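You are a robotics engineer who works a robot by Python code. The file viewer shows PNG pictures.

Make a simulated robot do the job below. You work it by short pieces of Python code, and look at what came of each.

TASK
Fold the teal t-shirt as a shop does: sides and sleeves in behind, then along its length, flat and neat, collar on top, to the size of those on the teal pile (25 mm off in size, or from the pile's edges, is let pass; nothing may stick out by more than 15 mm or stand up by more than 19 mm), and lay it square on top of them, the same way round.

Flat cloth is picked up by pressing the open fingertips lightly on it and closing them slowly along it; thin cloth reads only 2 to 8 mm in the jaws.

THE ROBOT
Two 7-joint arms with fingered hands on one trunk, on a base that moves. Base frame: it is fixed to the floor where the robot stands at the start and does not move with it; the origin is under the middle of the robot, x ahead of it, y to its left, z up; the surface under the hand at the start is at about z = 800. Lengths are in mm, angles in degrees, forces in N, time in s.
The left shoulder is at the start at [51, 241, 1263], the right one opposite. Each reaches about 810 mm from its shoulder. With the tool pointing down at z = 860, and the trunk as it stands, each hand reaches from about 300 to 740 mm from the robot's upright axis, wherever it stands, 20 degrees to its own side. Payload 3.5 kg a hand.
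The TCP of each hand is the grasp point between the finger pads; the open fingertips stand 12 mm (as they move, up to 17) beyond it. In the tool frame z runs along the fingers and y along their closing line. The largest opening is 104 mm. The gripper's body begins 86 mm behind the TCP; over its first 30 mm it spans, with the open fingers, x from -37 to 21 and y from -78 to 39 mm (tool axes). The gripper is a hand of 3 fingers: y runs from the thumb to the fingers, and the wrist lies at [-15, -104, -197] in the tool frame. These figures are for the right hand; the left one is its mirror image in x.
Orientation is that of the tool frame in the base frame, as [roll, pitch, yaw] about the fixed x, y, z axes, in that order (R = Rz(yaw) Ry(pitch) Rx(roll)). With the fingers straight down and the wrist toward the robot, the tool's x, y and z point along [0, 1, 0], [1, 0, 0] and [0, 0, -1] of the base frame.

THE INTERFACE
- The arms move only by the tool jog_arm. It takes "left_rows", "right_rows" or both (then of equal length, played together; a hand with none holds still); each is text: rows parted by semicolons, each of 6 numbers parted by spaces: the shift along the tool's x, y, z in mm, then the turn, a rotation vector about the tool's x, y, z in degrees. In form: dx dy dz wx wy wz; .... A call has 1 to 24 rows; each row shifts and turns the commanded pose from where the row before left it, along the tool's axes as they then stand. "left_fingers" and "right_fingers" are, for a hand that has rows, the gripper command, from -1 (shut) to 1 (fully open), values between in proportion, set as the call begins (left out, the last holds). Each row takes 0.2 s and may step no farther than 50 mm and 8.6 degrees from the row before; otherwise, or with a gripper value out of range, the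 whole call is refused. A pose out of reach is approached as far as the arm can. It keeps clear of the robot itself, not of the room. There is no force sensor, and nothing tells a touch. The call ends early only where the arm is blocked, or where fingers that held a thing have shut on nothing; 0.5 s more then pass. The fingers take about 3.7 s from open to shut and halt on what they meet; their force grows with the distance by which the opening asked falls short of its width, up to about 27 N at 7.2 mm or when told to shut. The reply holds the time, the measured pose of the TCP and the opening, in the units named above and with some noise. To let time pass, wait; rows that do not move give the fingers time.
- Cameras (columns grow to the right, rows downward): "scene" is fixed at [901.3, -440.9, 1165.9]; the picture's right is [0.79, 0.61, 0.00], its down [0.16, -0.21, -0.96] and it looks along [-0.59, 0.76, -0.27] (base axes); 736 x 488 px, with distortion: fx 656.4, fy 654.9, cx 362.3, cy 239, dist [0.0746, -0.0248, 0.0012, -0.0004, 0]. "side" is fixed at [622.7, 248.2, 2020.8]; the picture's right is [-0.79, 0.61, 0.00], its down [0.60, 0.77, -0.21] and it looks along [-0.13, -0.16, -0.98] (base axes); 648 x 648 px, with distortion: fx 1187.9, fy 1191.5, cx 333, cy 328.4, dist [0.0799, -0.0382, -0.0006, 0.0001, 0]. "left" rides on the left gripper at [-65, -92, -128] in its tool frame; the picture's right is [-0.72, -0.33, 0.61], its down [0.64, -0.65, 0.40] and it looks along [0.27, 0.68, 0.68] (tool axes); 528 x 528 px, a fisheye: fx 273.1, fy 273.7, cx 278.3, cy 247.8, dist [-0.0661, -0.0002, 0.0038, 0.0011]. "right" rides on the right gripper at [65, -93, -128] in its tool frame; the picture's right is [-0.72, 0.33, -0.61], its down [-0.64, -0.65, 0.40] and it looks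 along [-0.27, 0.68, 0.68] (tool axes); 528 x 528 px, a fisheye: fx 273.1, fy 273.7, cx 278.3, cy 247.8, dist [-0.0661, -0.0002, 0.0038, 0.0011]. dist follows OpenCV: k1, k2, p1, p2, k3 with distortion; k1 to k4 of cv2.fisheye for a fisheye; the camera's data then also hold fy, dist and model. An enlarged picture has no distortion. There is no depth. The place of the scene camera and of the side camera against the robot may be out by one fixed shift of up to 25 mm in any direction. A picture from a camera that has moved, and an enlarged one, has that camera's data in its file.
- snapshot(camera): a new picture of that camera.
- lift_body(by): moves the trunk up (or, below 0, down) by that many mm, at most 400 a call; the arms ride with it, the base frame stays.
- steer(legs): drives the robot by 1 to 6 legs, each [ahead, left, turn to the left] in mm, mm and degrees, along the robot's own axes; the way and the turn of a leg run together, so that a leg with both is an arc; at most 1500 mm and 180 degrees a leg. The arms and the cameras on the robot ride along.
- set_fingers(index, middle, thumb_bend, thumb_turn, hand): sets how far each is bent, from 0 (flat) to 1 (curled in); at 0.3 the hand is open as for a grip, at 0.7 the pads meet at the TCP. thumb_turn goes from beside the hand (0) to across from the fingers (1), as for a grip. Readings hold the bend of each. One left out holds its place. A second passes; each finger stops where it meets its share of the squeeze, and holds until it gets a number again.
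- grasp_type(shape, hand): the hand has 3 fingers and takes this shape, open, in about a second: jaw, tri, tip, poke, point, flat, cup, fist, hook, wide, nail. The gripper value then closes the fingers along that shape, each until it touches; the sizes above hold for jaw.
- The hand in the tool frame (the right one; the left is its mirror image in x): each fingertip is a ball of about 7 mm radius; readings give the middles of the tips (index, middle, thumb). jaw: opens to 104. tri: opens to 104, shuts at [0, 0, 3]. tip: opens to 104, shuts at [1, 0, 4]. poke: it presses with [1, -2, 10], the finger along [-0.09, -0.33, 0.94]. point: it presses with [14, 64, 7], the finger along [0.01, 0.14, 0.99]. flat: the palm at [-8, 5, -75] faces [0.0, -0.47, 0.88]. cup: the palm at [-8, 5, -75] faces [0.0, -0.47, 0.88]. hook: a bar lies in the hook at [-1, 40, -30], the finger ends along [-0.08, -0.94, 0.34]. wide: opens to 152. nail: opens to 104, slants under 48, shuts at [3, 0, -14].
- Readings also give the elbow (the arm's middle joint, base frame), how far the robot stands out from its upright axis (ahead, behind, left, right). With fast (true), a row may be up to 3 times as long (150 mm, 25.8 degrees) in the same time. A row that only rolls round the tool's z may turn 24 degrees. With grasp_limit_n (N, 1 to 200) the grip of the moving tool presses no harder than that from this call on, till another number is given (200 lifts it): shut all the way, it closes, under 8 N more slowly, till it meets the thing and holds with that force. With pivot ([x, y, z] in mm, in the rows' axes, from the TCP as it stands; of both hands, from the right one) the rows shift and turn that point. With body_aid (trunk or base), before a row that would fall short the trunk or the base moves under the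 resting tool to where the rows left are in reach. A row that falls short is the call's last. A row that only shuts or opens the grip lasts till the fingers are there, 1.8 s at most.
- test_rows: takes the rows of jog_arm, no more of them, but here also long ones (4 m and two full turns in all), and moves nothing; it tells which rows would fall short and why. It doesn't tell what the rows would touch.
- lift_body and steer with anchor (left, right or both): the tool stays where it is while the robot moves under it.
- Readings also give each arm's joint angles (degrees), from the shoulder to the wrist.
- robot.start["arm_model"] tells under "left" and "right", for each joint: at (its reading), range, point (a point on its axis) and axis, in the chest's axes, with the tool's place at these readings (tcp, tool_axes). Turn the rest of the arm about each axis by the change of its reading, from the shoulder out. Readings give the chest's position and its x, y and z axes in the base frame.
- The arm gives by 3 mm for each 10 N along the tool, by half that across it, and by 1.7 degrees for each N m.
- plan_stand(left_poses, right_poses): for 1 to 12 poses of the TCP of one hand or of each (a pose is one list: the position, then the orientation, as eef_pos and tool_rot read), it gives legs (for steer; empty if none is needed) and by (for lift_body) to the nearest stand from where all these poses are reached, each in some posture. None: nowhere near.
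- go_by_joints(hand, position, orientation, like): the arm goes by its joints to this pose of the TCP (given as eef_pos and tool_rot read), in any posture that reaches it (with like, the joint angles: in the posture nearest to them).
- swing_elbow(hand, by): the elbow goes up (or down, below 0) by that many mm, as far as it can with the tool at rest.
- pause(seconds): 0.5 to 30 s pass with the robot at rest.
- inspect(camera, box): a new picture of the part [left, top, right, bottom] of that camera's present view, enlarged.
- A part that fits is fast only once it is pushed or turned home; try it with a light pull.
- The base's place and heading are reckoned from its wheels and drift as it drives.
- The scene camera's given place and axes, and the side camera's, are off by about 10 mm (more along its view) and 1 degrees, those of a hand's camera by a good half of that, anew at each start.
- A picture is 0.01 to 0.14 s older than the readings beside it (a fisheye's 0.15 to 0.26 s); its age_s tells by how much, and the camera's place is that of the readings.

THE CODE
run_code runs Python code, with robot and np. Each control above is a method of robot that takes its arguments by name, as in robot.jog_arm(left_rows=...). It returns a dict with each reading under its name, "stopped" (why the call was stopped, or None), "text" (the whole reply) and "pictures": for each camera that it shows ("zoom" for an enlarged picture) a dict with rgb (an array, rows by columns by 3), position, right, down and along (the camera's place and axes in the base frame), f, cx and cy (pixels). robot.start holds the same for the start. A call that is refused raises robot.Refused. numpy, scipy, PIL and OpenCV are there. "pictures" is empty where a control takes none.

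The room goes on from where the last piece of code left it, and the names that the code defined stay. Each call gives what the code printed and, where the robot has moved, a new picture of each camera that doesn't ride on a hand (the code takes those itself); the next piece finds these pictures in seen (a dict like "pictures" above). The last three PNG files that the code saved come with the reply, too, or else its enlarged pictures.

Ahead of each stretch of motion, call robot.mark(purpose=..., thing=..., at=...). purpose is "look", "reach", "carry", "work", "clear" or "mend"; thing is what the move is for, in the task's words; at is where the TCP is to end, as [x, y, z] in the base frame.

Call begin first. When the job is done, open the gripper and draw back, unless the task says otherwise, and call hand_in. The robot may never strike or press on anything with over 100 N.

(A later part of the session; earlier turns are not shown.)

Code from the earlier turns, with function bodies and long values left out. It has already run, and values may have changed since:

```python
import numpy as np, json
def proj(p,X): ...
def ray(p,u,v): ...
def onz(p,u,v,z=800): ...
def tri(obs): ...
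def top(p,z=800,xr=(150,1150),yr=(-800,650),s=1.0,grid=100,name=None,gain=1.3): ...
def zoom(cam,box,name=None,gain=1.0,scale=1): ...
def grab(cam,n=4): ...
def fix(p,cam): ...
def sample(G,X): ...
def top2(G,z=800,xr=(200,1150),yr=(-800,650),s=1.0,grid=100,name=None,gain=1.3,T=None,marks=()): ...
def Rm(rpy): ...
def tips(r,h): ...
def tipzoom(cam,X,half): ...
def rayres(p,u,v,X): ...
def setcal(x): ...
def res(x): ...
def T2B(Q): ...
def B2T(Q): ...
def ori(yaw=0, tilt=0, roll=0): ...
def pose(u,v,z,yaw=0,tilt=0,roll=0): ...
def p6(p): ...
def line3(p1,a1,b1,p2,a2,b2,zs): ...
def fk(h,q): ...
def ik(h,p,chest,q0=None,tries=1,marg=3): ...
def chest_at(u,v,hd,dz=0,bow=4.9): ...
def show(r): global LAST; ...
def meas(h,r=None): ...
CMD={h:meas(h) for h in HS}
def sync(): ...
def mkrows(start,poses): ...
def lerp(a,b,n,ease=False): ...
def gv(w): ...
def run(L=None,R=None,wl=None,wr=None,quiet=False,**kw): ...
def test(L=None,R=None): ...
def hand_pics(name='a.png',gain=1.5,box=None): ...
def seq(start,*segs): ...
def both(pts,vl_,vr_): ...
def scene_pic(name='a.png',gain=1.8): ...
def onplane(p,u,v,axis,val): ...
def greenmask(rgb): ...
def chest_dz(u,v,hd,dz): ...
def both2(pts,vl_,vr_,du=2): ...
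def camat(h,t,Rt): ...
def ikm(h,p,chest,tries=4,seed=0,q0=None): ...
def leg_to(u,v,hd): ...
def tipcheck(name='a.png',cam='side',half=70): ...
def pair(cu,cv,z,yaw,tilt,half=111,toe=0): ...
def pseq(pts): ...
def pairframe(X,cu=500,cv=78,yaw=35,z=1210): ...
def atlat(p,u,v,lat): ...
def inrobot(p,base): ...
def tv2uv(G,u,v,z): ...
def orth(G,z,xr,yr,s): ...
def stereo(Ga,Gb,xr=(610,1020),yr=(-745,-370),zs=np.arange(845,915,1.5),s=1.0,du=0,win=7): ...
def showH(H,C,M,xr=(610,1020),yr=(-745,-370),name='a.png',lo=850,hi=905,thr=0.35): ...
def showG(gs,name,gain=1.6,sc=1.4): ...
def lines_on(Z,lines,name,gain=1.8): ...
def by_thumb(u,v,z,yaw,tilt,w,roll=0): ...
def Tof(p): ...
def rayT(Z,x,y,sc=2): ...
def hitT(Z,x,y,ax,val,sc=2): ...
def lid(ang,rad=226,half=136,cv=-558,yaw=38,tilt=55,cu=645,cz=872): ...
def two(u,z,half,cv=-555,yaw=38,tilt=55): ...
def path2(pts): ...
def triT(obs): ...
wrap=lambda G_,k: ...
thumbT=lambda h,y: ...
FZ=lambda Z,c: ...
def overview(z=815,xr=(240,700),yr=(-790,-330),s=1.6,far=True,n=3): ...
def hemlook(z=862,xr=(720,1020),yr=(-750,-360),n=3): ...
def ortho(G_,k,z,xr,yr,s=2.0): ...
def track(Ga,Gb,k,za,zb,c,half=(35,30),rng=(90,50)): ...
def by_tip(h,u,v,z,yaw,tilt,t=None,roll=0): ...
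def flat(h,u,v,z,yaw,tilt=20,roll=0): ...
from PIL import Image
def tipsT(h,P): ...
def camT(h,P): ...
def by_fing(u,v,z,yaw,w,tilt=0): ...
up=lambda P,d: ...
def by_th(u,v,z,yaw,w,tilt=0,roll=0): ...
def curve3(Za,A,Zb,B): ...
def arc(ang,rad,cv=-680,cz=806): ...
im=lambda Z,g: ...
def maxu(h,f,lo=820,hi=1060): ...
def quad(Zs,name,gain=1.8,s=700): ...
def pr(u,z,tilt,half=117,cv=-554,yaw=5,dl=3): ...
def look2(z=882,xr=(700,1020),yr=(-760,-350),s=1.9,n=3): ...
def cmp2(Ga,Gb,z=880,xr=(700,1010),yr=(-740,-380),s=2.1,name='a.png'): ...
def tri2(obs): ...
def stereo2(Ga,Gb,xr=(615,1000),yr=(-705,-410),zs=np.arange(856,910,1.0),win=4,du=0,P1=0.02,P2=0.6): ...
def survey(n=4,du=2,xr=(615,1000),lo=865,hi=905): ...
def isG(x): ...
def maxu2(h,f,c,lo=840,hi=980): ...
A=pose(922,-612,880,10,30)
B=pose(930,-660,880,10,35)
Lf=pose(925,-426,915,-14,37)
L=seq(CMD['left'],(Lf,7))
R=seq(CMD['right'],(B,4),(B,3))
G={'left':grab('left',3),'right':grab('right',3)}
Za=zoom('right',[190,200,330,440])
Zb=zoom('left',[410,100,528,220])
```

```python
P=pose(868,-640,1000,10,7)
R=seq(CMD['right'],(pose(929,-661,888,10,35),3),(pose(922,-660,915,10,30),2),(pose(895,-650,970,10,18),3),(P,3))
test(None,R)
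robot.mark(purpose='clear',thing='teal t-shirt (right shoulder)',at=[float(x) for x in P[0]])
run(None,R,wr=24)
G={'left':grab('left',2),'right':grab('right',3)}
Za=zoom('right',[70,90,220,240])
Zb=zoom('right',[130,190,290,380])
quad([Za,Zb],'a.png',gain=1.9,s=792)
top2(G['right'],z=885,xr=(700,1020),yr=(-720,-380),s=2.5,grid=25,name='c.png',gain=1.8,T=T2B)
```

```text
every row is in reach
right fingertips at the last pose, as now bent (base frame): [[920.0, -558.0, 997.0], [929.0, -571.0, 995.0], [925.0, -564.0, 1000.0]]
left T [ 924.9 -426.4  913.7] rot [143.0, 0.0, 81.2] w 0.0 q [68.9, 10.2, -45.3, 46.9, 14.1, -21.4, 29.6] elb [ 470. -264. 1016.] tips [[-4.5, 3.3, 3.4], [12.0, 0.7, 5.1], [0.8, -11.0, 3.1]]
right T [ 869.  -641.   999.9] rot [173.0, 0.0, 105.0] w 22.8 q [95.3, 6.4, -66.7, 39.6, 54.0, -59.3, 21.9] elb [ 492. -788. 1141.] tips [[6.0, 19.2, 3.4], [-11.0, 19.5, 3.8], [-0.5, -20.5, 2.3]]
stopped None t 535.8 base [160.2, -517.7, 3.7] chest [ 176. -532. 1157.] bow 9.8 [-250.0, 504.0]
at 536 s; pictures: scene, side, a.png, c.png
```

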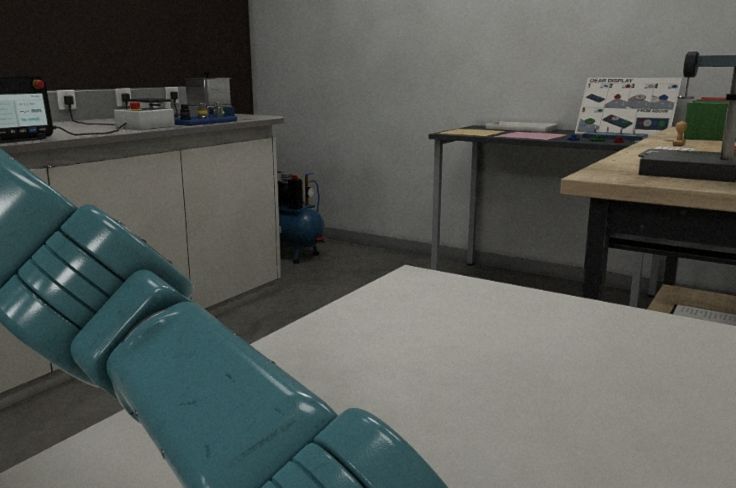

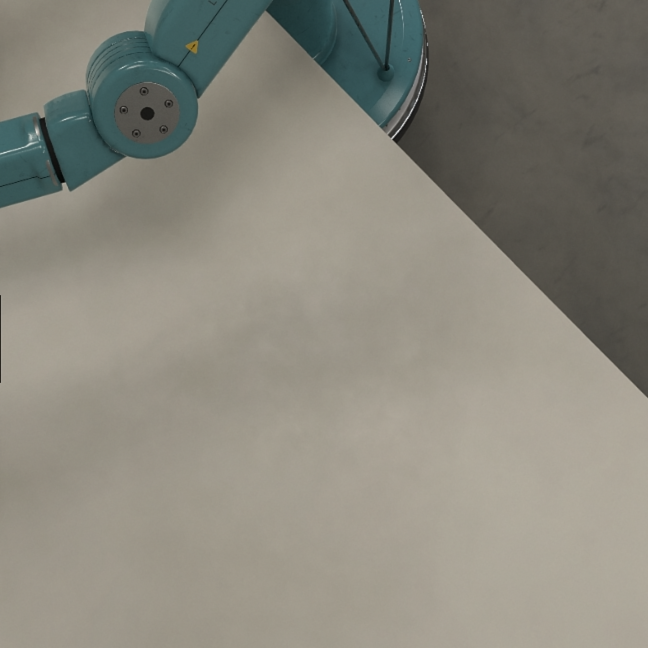

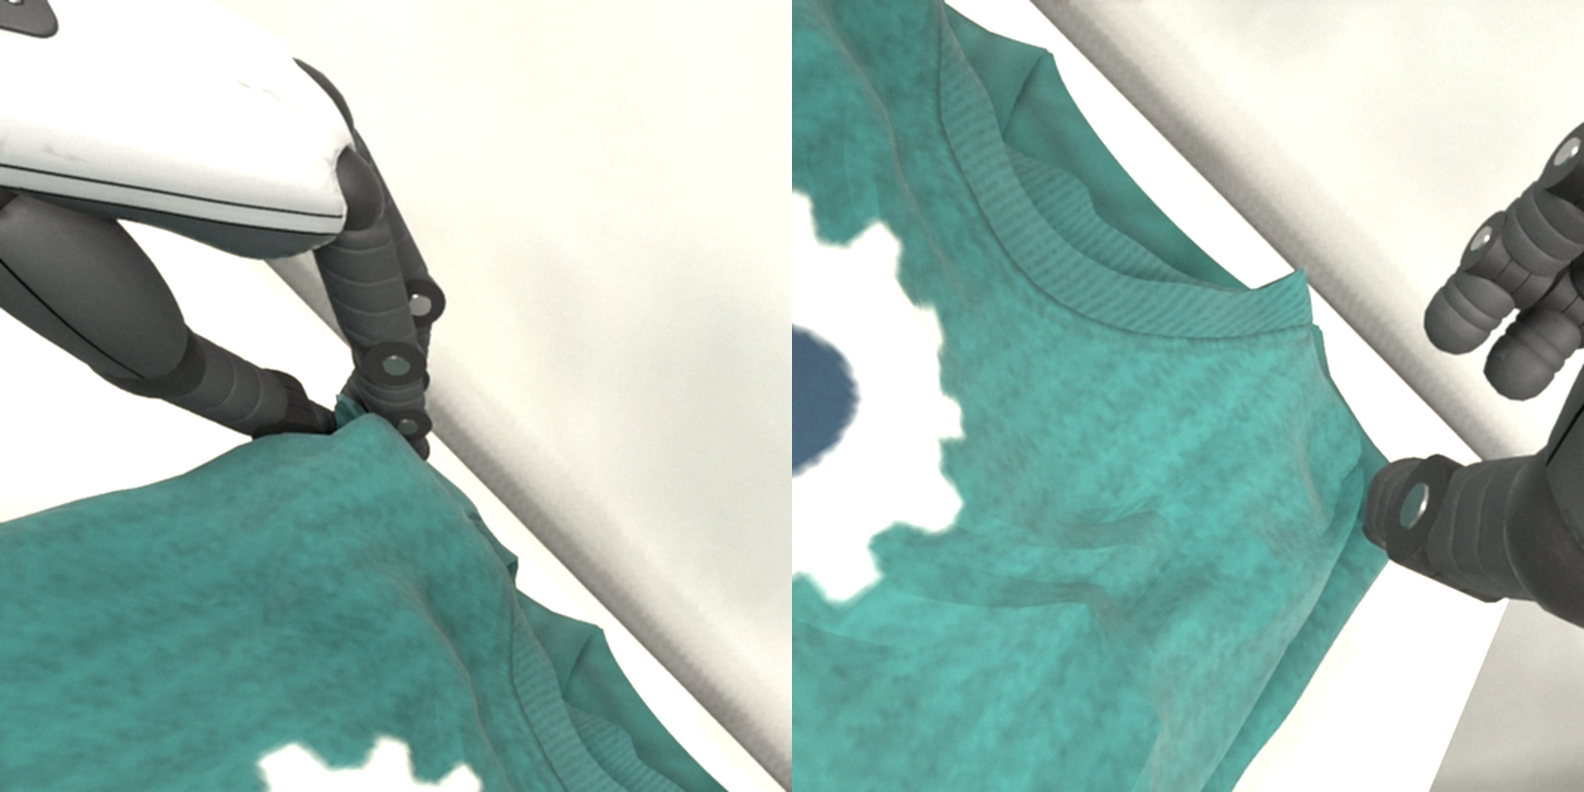

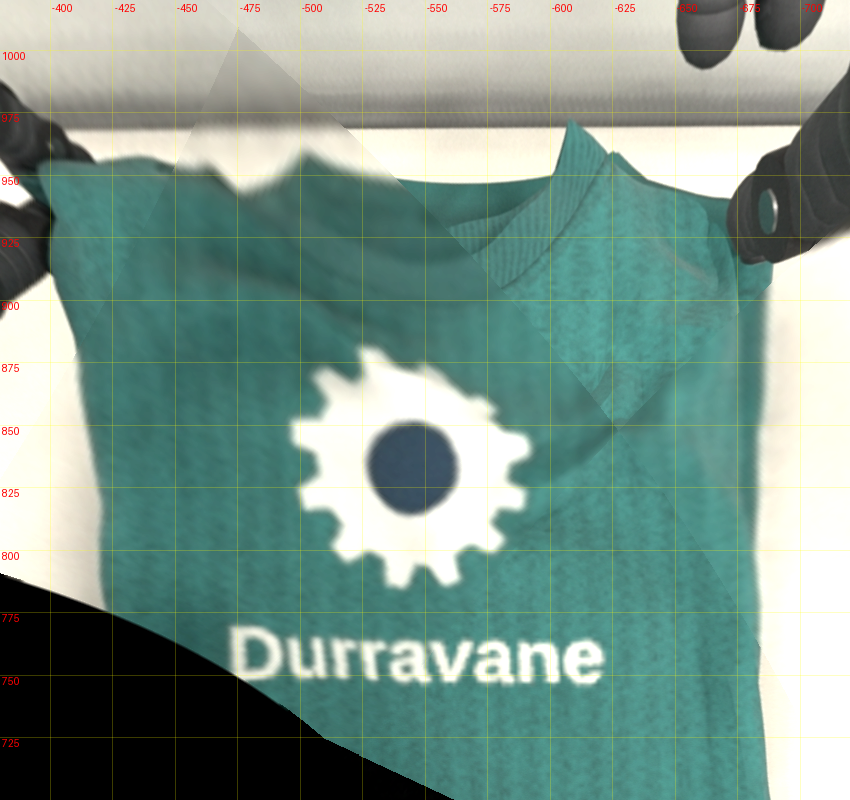

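```python
L=seq(CMD['left'],(pose(939,-427,912,-10,41),4),(pose(938,-427,900,-10,41),2),(pose(925,-428,886,-10,42),4))
test(L,None)
robot.mark(purpose='mend',thing='teal t-shirt (lay the left shoulder down)',at=[float(x) for x in L[-1][0]])
run(L[:4],None)
Za0=zoom('right',[70,90,220,240])
run(L[4:],None)
G={'left':grab('left',2),'right':grab('right',3)}
Za=zoom('right',[70,90,220,240])
quad([Za0,Za],'a.png',gain=1.9,s=792)
top2(G['right'],z=885,xr=(700,1020),yr=(-720,-380),s=2.5,grid=25,name='c.png',gain=1.8,T=T2B)
```

```text
every row is in reach
left fingertips at the last pose, as now bent (base frame): [[964.0, -348.0, 884.0], [964.0, -331.0, 882.0], [953.0, -341.0, 875.0]]
left T [ 938.5 -426.6  910.9] rot [139.0, 0.1, 85.3] w 0.0 q [67.2, 3.6, -34.3, 39.9, -5.9, -16.4, 37.2] elb [ 468. -295. 1010.] tips [[-4.5, 3.3, 3.4], [12.2, 0.8, 3.4], [1.6, -9.9, 3.0]]
right T [ 869.1 -641.4  999.6] rot [173.0, 0.0, 105.0] w 22.8 q [95.3, 6.4, -66.7, 39.6, 54.0, -59.2, 21.9] elb [ 492. -788. 1141.] tips [[6.0, 19.2, 3.4], [-11.0, 19.5, 3.8], [-0.5, -20.5, 2.3]]
stopped None t 536.9 base [160.2, -517.7, 3.7] chest [ 176. -532. 1157.] bow 9.8 [-250.0, 504.0]
left T [ 924.9 -427.6  885.3] rot [138.3, 0.1, 85.4] w 0.0 q [61.7, 2.9, -29.9, 43.3, -12.9, -14.9, 38.8] elb [ 454. -297.  987.] tips [[-4.5, 3.3, 3.4], [12.2, 0.8, 3.4], [1.6, -9.9, 3.0]]
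right T [ 869.1 -641.1  999.7] rot [172.9, 0.0, 105.0] w 22.8 q [95.3, 6.4, -66.7, 39.6, 54.0, -59.2, 21.9] elb [ 492. -788. 1141.] tips [[6.0, 19.2, 3.4], [-11.0, 19.5, 3.8], [-0.5, -20.5, 2.3]]
stopped None t 538.6 base [160.2, -517.7, 3.7] chest [ 176. -531. 1157.] bow 9.8 [-250.0, 504.0]
at 539 s; pictures: scene, side, a.png, c.png
```

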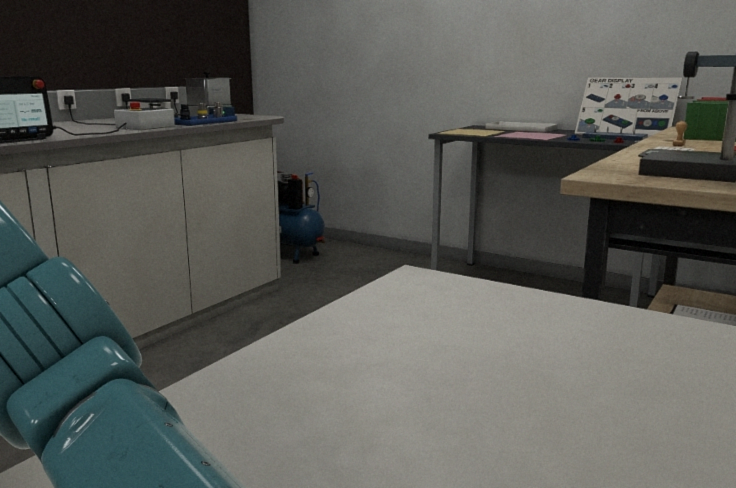

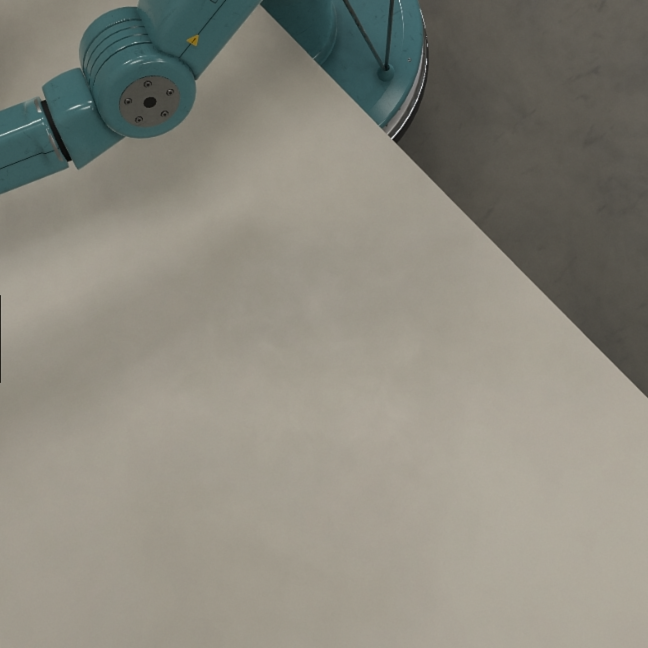

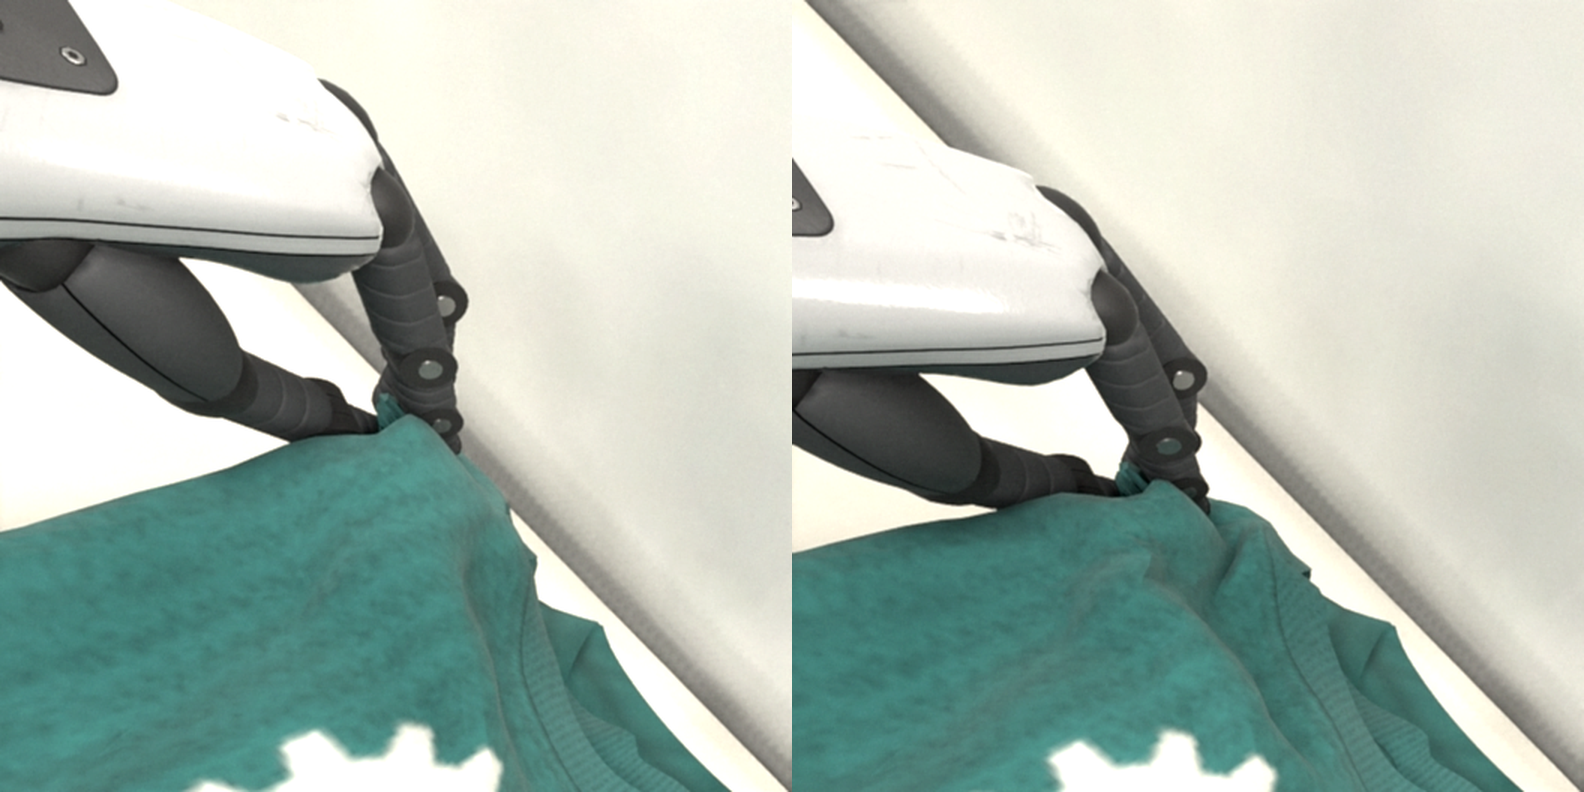

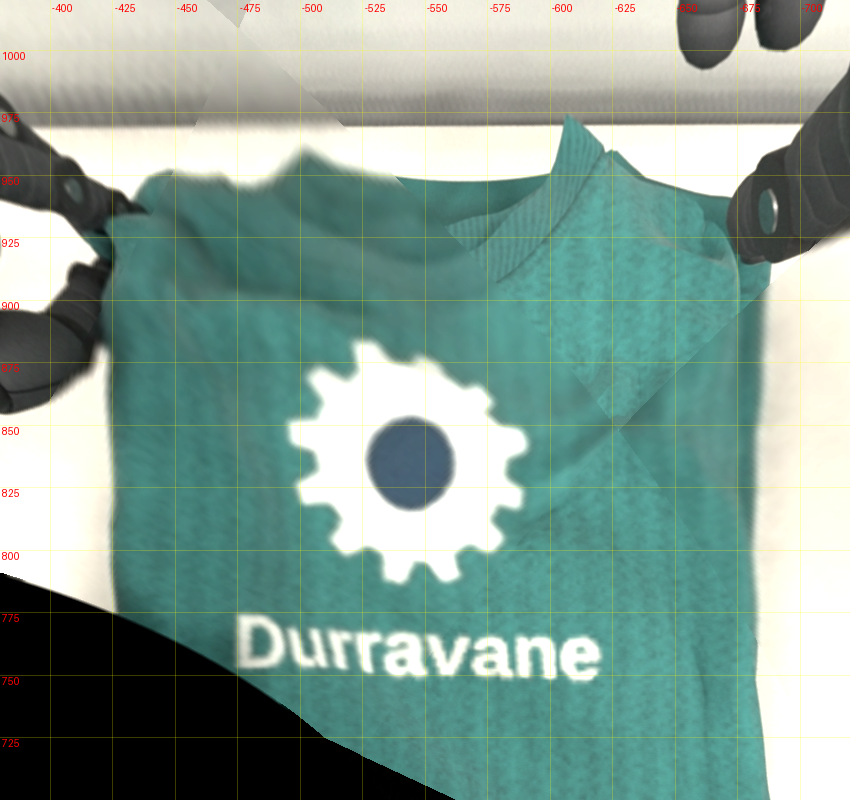

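```python
L=seq(CMD['left'],(pose(936,-436,885,-10,41),4))
test(L,None)
run(L,None,quiet=True)
Za0=zoom('right',[70,90,220,240])
robot.mark(purpose='clear',thing='teal t-shirt (left shoulder)',at=[float(x) for x in pose(932,-425,915,-10,41)[0]])
run(seq(CMD['left'],(pose(936,-436,887,-10,41),3),(pose(936,-435,893,-10,41),4)),None,wl=30)
Za=zoom('right',[70,90,220,240])
quad([Za0,Za],'a.png',gain=1.9,s=792)
```

```text
every row is in reach
left fingertips at the last pose, as now bent (base frame): [[975.0, -355.0, 883.0], [975.0, -338.0, 882.0], [965.0, -348.0, 875.0]]
left T [ 935.3 -435.3  891.7] rot [139.0, 0.1, 85.3] w 29.0 q [65.9, 0.6, -29.9, 36.3, -12.7, -13.3, 38.5] elb [ 465. -309. 1005.] tips [[-6.0, 23.0, 3.8], [11.2, 21.5, 4.1], [0.2, -25.1, 3.4]]
right T [ 869.1 -641.1  999.7] rot [172.9, 0.0, 105.0] w 22.8 q [95.3, 6.4, -66.7, 39.7, 54.0, -59.2, 21.9] elb [ 492. -788. 1141.] tips [[6.0, 19.2, 3.4], [-11.0, 19.5, 3.8], [-0.5, -20.5, 2.3]]
stopped None t 542.4 base [160.1, -517.7, 3.7] chest [ 176. -531. 1157.] bow 9.8 [-250.0, 504.0]
at 542 s; pictures: scene, side, a.png
```

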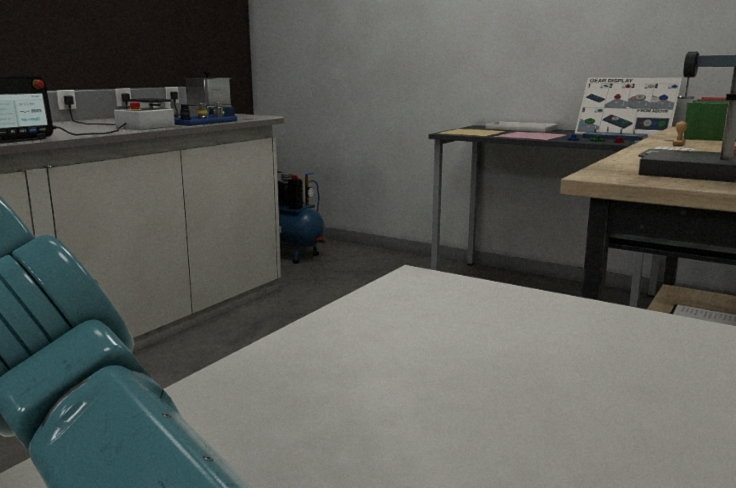

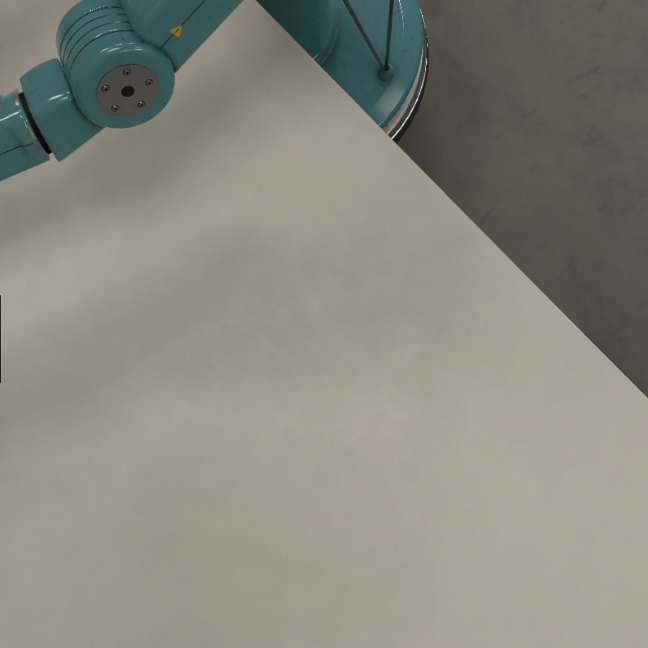

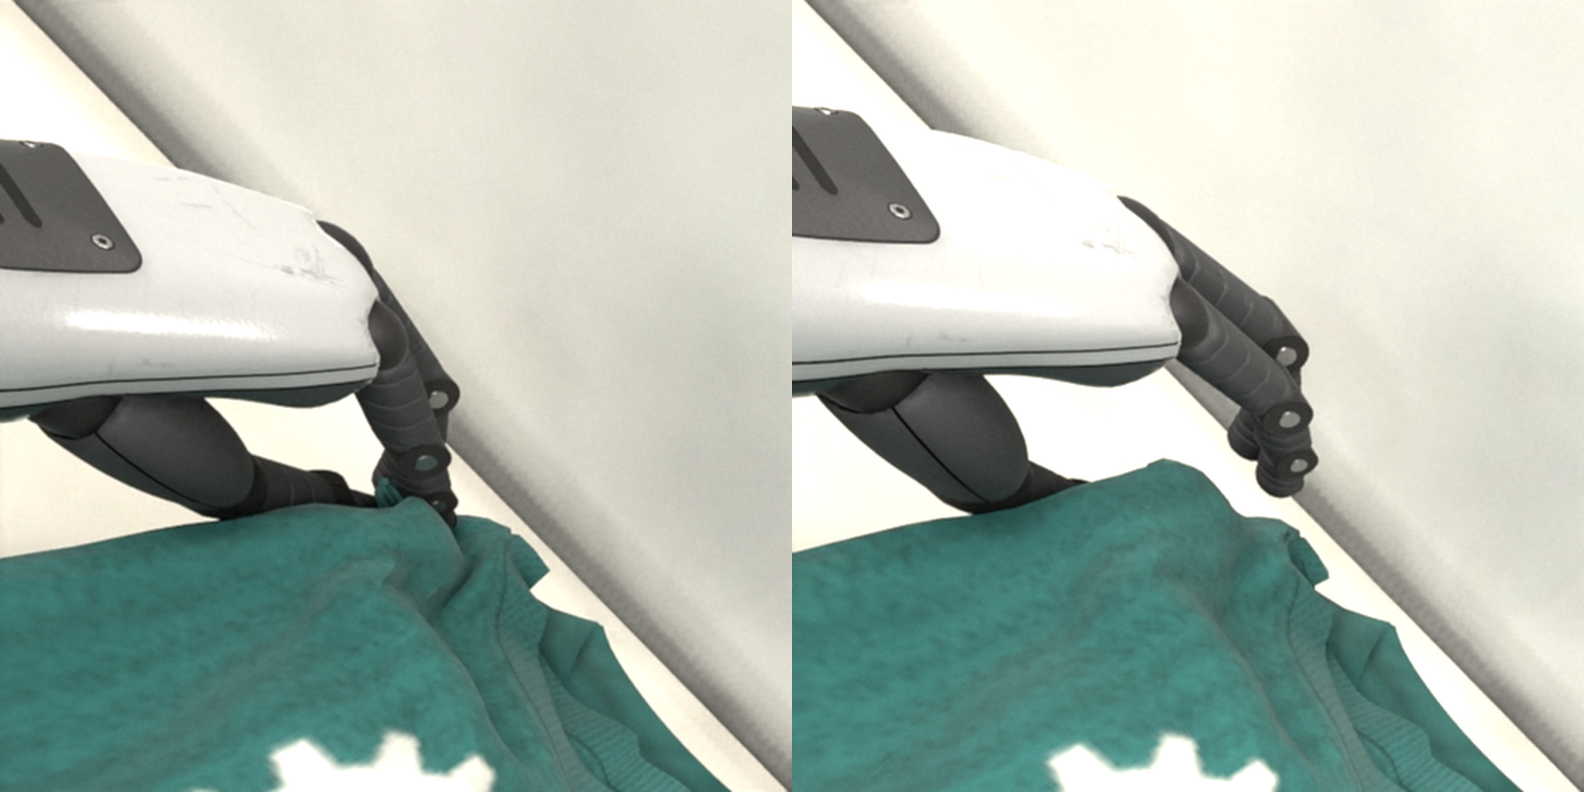

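```python
Zb=zoom('left',[230,230,400,420])
quad([Zb,Za],'a.png',gain=1.9,s=792)
print(tipsT('left',meas('left')))
```

```text
[[ 954. -445.  904.]
 [ 956. -428.  903.]
 [ 919. -432.  873.]]
at 542 s; pictures: a.png
```

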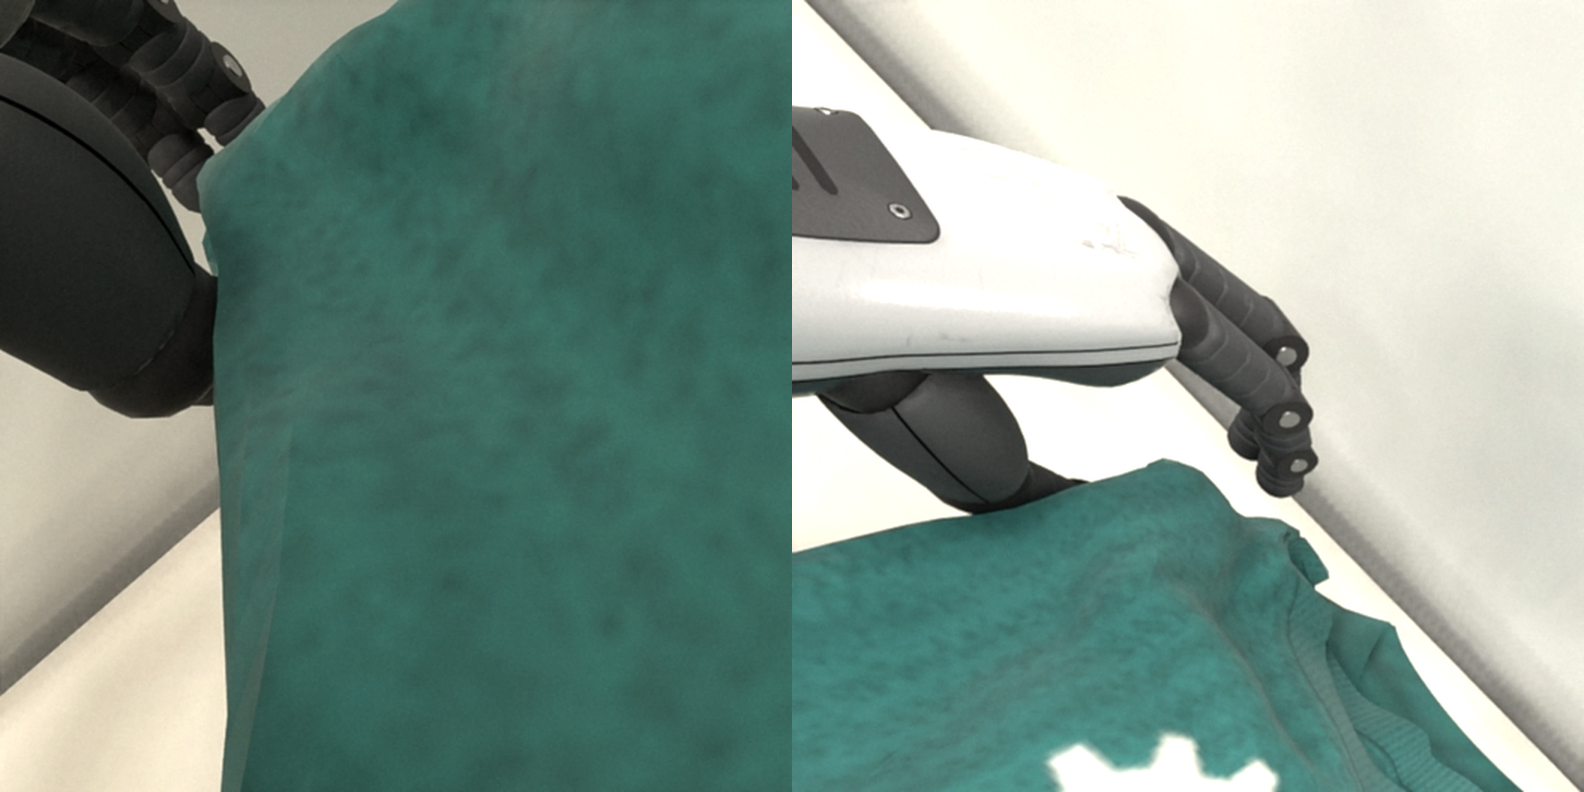

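```python
L=seq(CMD['left'],(pose(932,-388,894,-10,41),5))
test(L,None)
run(L,None,quiet=True)
Za0=zoom('right',[70,90,220,240])
Zb0=zoom('left',[260,180,460,400])
quad([Zb0,Za0],'a.png',gain=1.9,s=792)
```

```text
every row is in reach
left fingertips at the last pose, as now bent (base frame): [[981.0, -310.0, 904.0], [983.0, -293.0, 904.0], [946.0, -301.0, 874.0]]
at 544 s; pictures: scene, side, a.png
```

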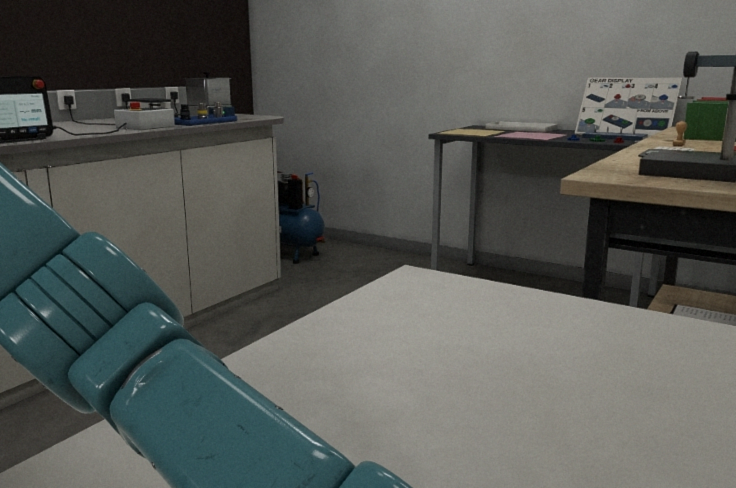

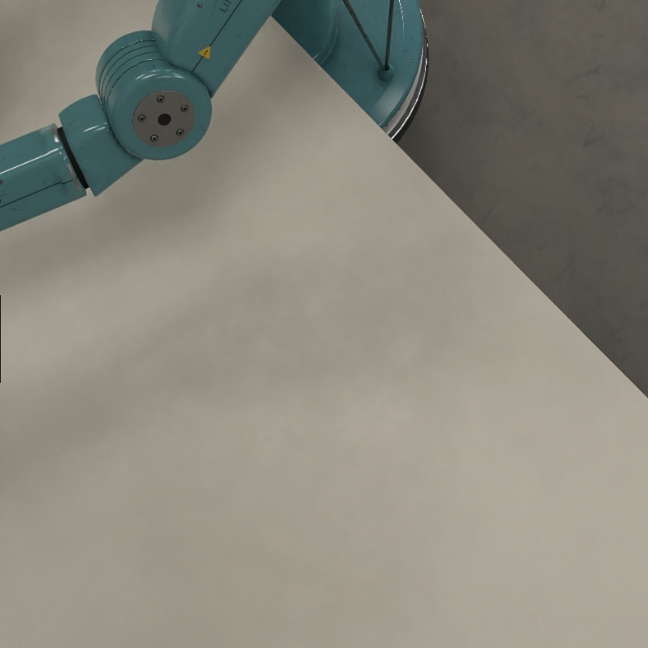

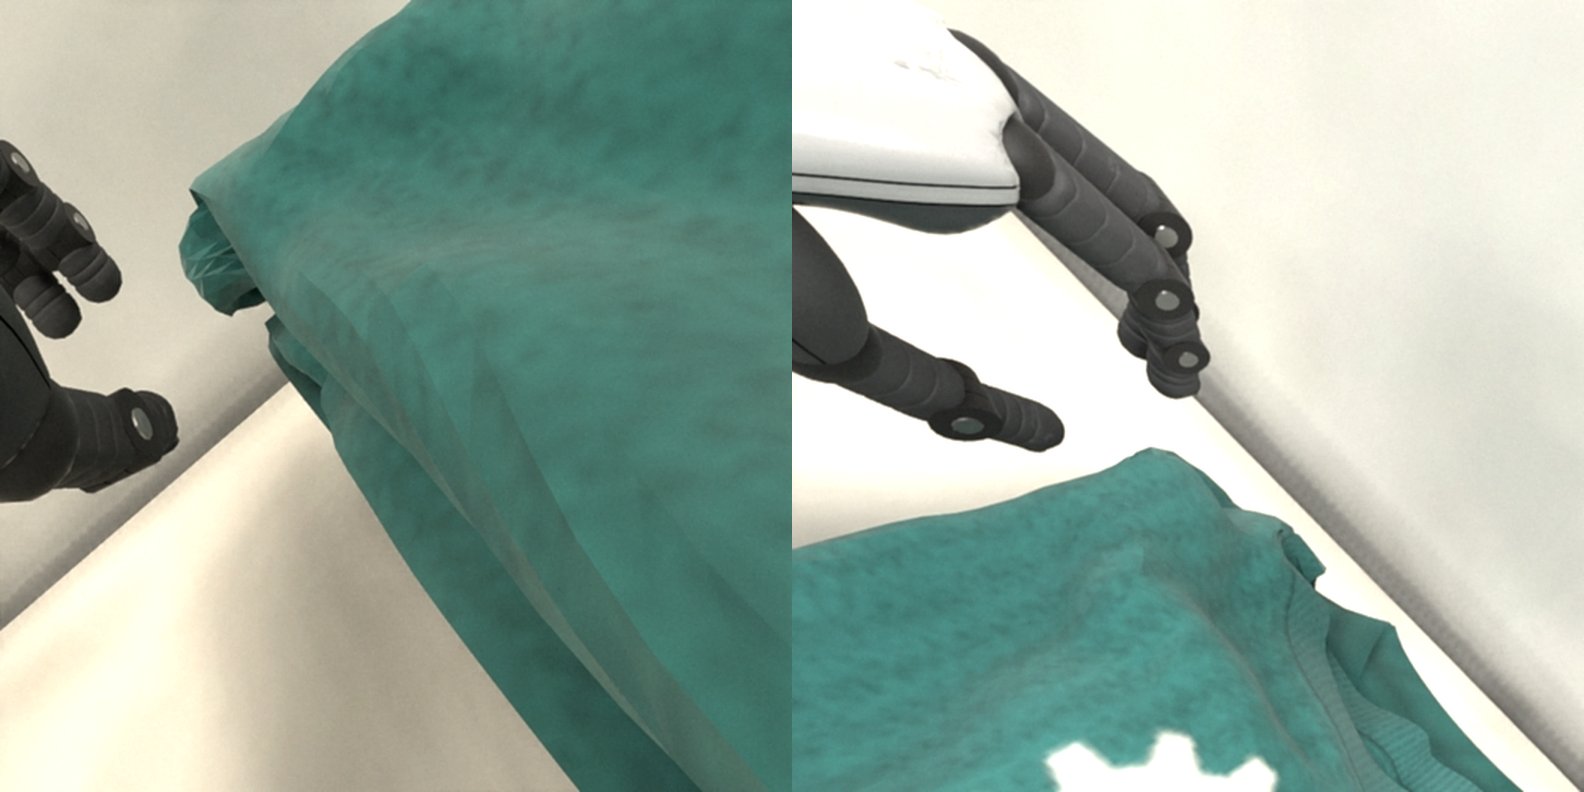

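```python
PL=pose(810,-395,975,-3,2); PR=pose(810,-712,975,3,2)
L=seq(CMD['left'],(pose(905,-375,935,-9,30),3),(PL,6)); R=seq(CMD['right'],(CMD['right'],3),(PR,6))
test(L,R)
robot.mark(purpose='look',thing='teal t-shirt',at=[float(x) for x in PL[0]])
run(L,R)
G,H,C,M=survey()
```

```text
every row is in reach
left fingertips at the last pose, as now bent (base frame): [[864.0, -325.0, 971.0], [863.0, -308.0, 971.0], [819.0, -321.0, 970.0]]
right fingertips at the last pose, as now bent (base frame): [[890.0, -629.0, 971.0], [893.0, -646.0, 971.0], [853.0, -640.0, 971.0]]
left T [ 809.2 -395.7  974. ] rot [178.0, 0.0, 92.3] w 30.0 q [78.3, 17.3, -46.0, 71.6, 33.3, -82.8, 33.0] elb [ 484. -229. 1063.] tips [[-6.0, 23.0, 3.8], [11.2, 21.5, 4.1], [0.4, -23.4, 3.3]]
right T [ 810.6 -713.6  974.5] rot [177.9, 0.2, 98.0] w 22.8 q [90.2, 25.1, -68.6, 68.5, 52.0, -70.8, 37.3] elb [ 469. -883. 1115.] tips [[6.0, 19.2, 3.4], [-11.0, 19.5, 3.8], [-0.5, -20.5, 2.3]]
stopped None t 546.1 base [160.1, -517.7, 3.7] chest [ 176. -531. 1156.] bow 9.9 [-250.0, 504.0]
at 546 s; pictures: scene, side, a.png, b.png, c.png
```

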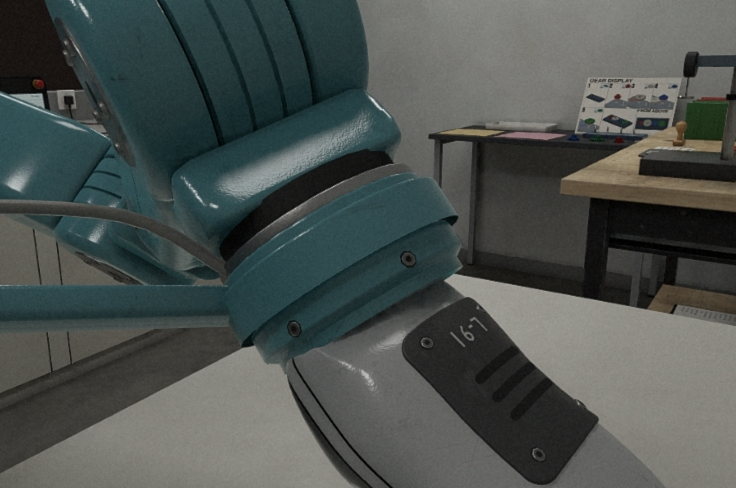

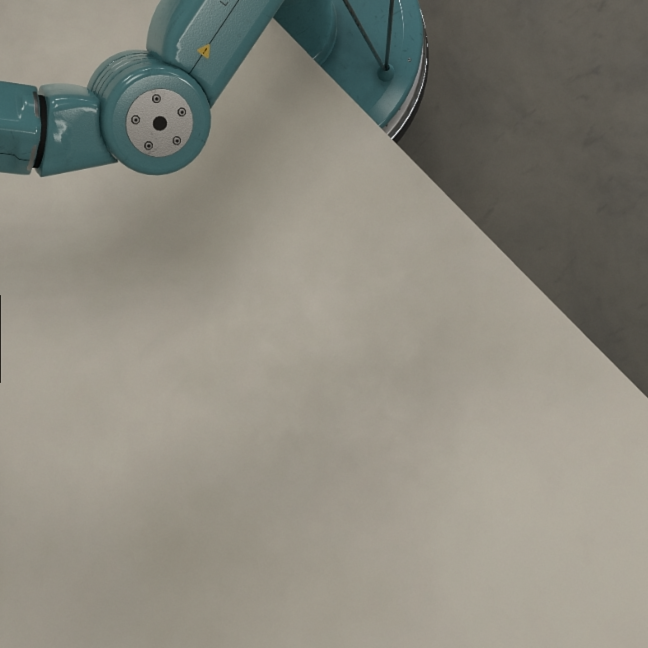

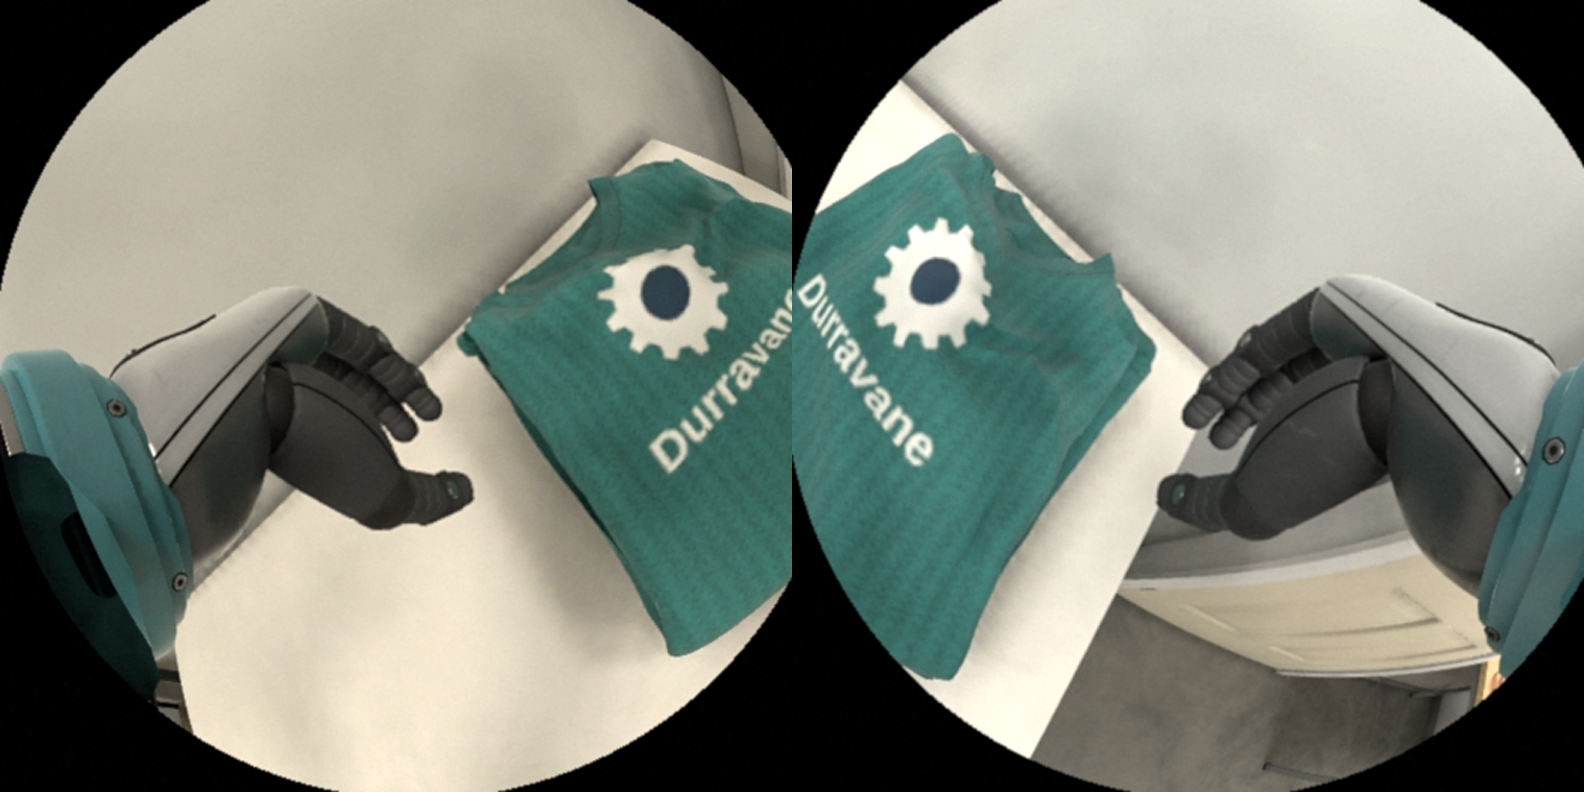

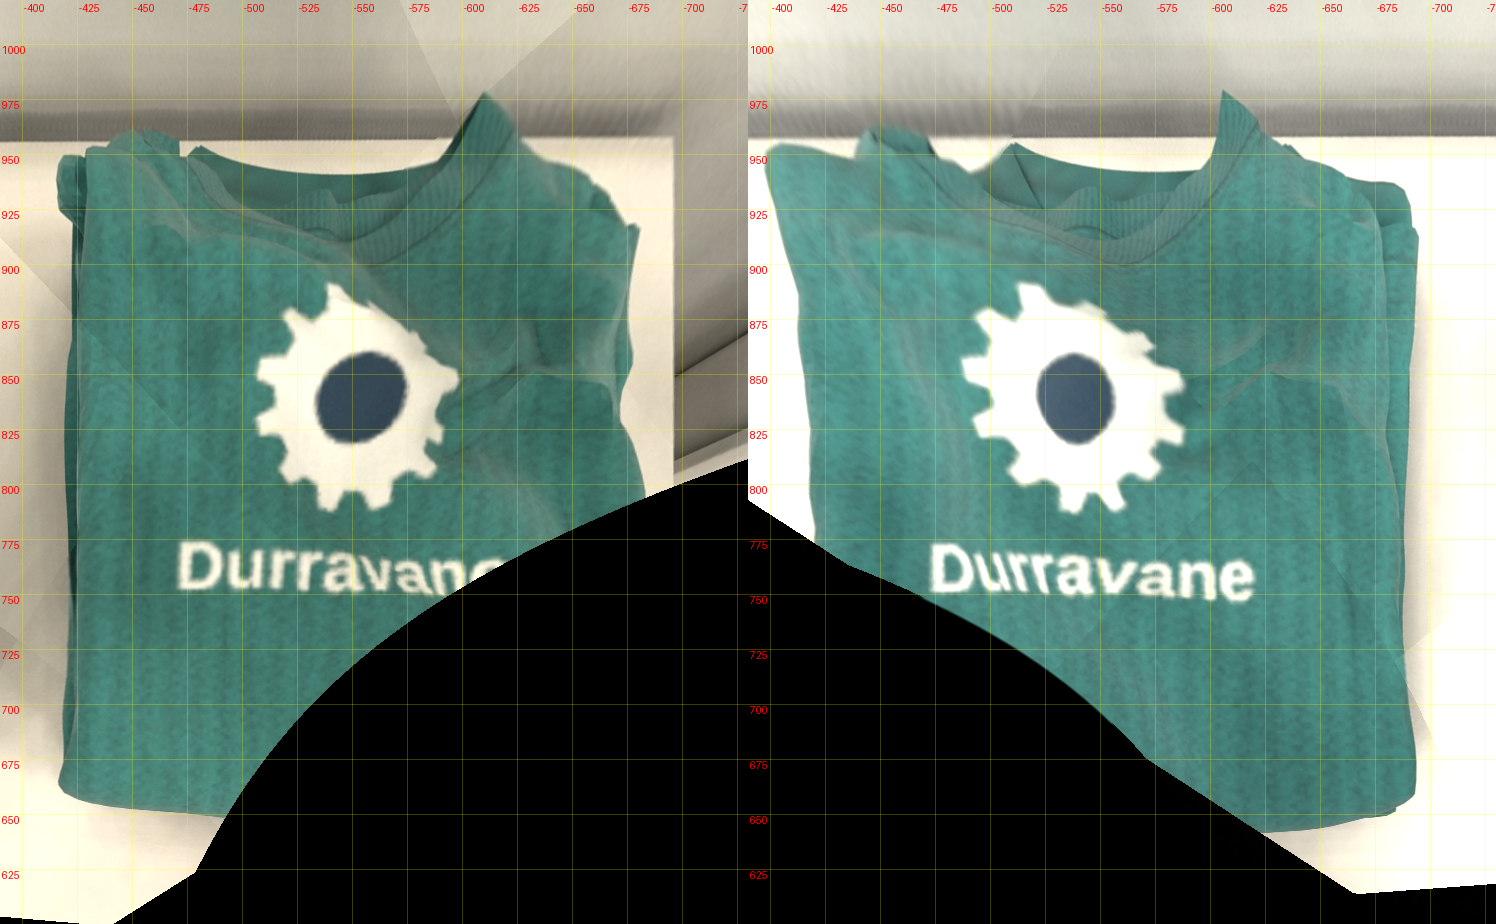

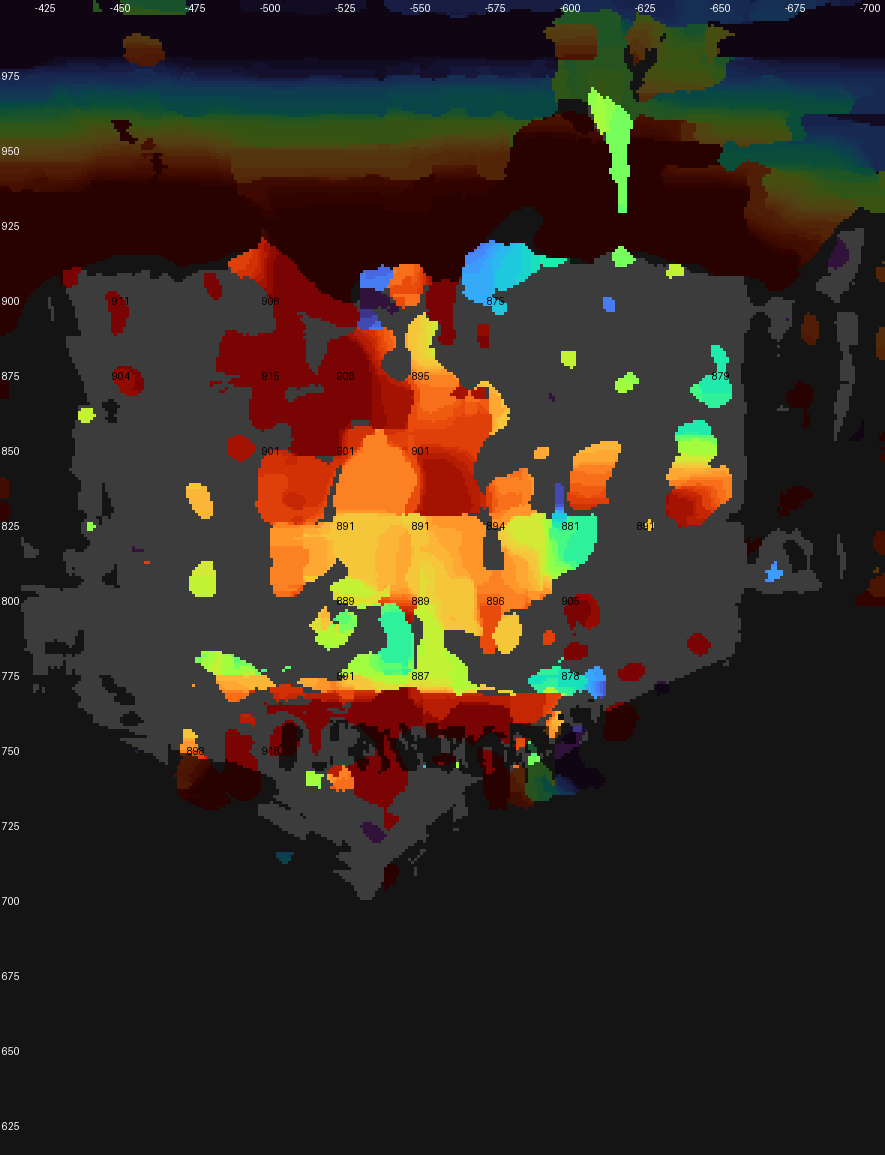

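```python
for du in [-1,0,1,2,3,4]:
    H,C,M=stereo2(G['left'],G['right'],(770,930),(-660,-450),np.arange(866,920,1.0),du=du)
    print(du,np.round(np.nanmean(C),3),np.round((C>0.5).mean(),3))
```

```text
-1 0.593 0.625
0 0.652 0.753
1 0.585 0.624
2 0.499 0.463
3 0.461 0.407
4 0.426 0.346
at 546 s; pictures: none, as the robot has not moved
```

```python
xr=(700,1000);yr=(-705,-405)
H,C,M=stereo2(G['left'],G['right'],xr,yr,np.arange(860,922,1.0),du=0)
showH(H,C,M,xr,yr,'c.png',lo=865,hi=910,thr=0.45)
Za=zoom('left',[295,170,415,290])
Zb=zoom('right',[70,75,190,195])
quad([Za,Zb],'a.png',gain=1.9,s=792)
```

```text
at 546 s; pictures: c.png, a.png
```

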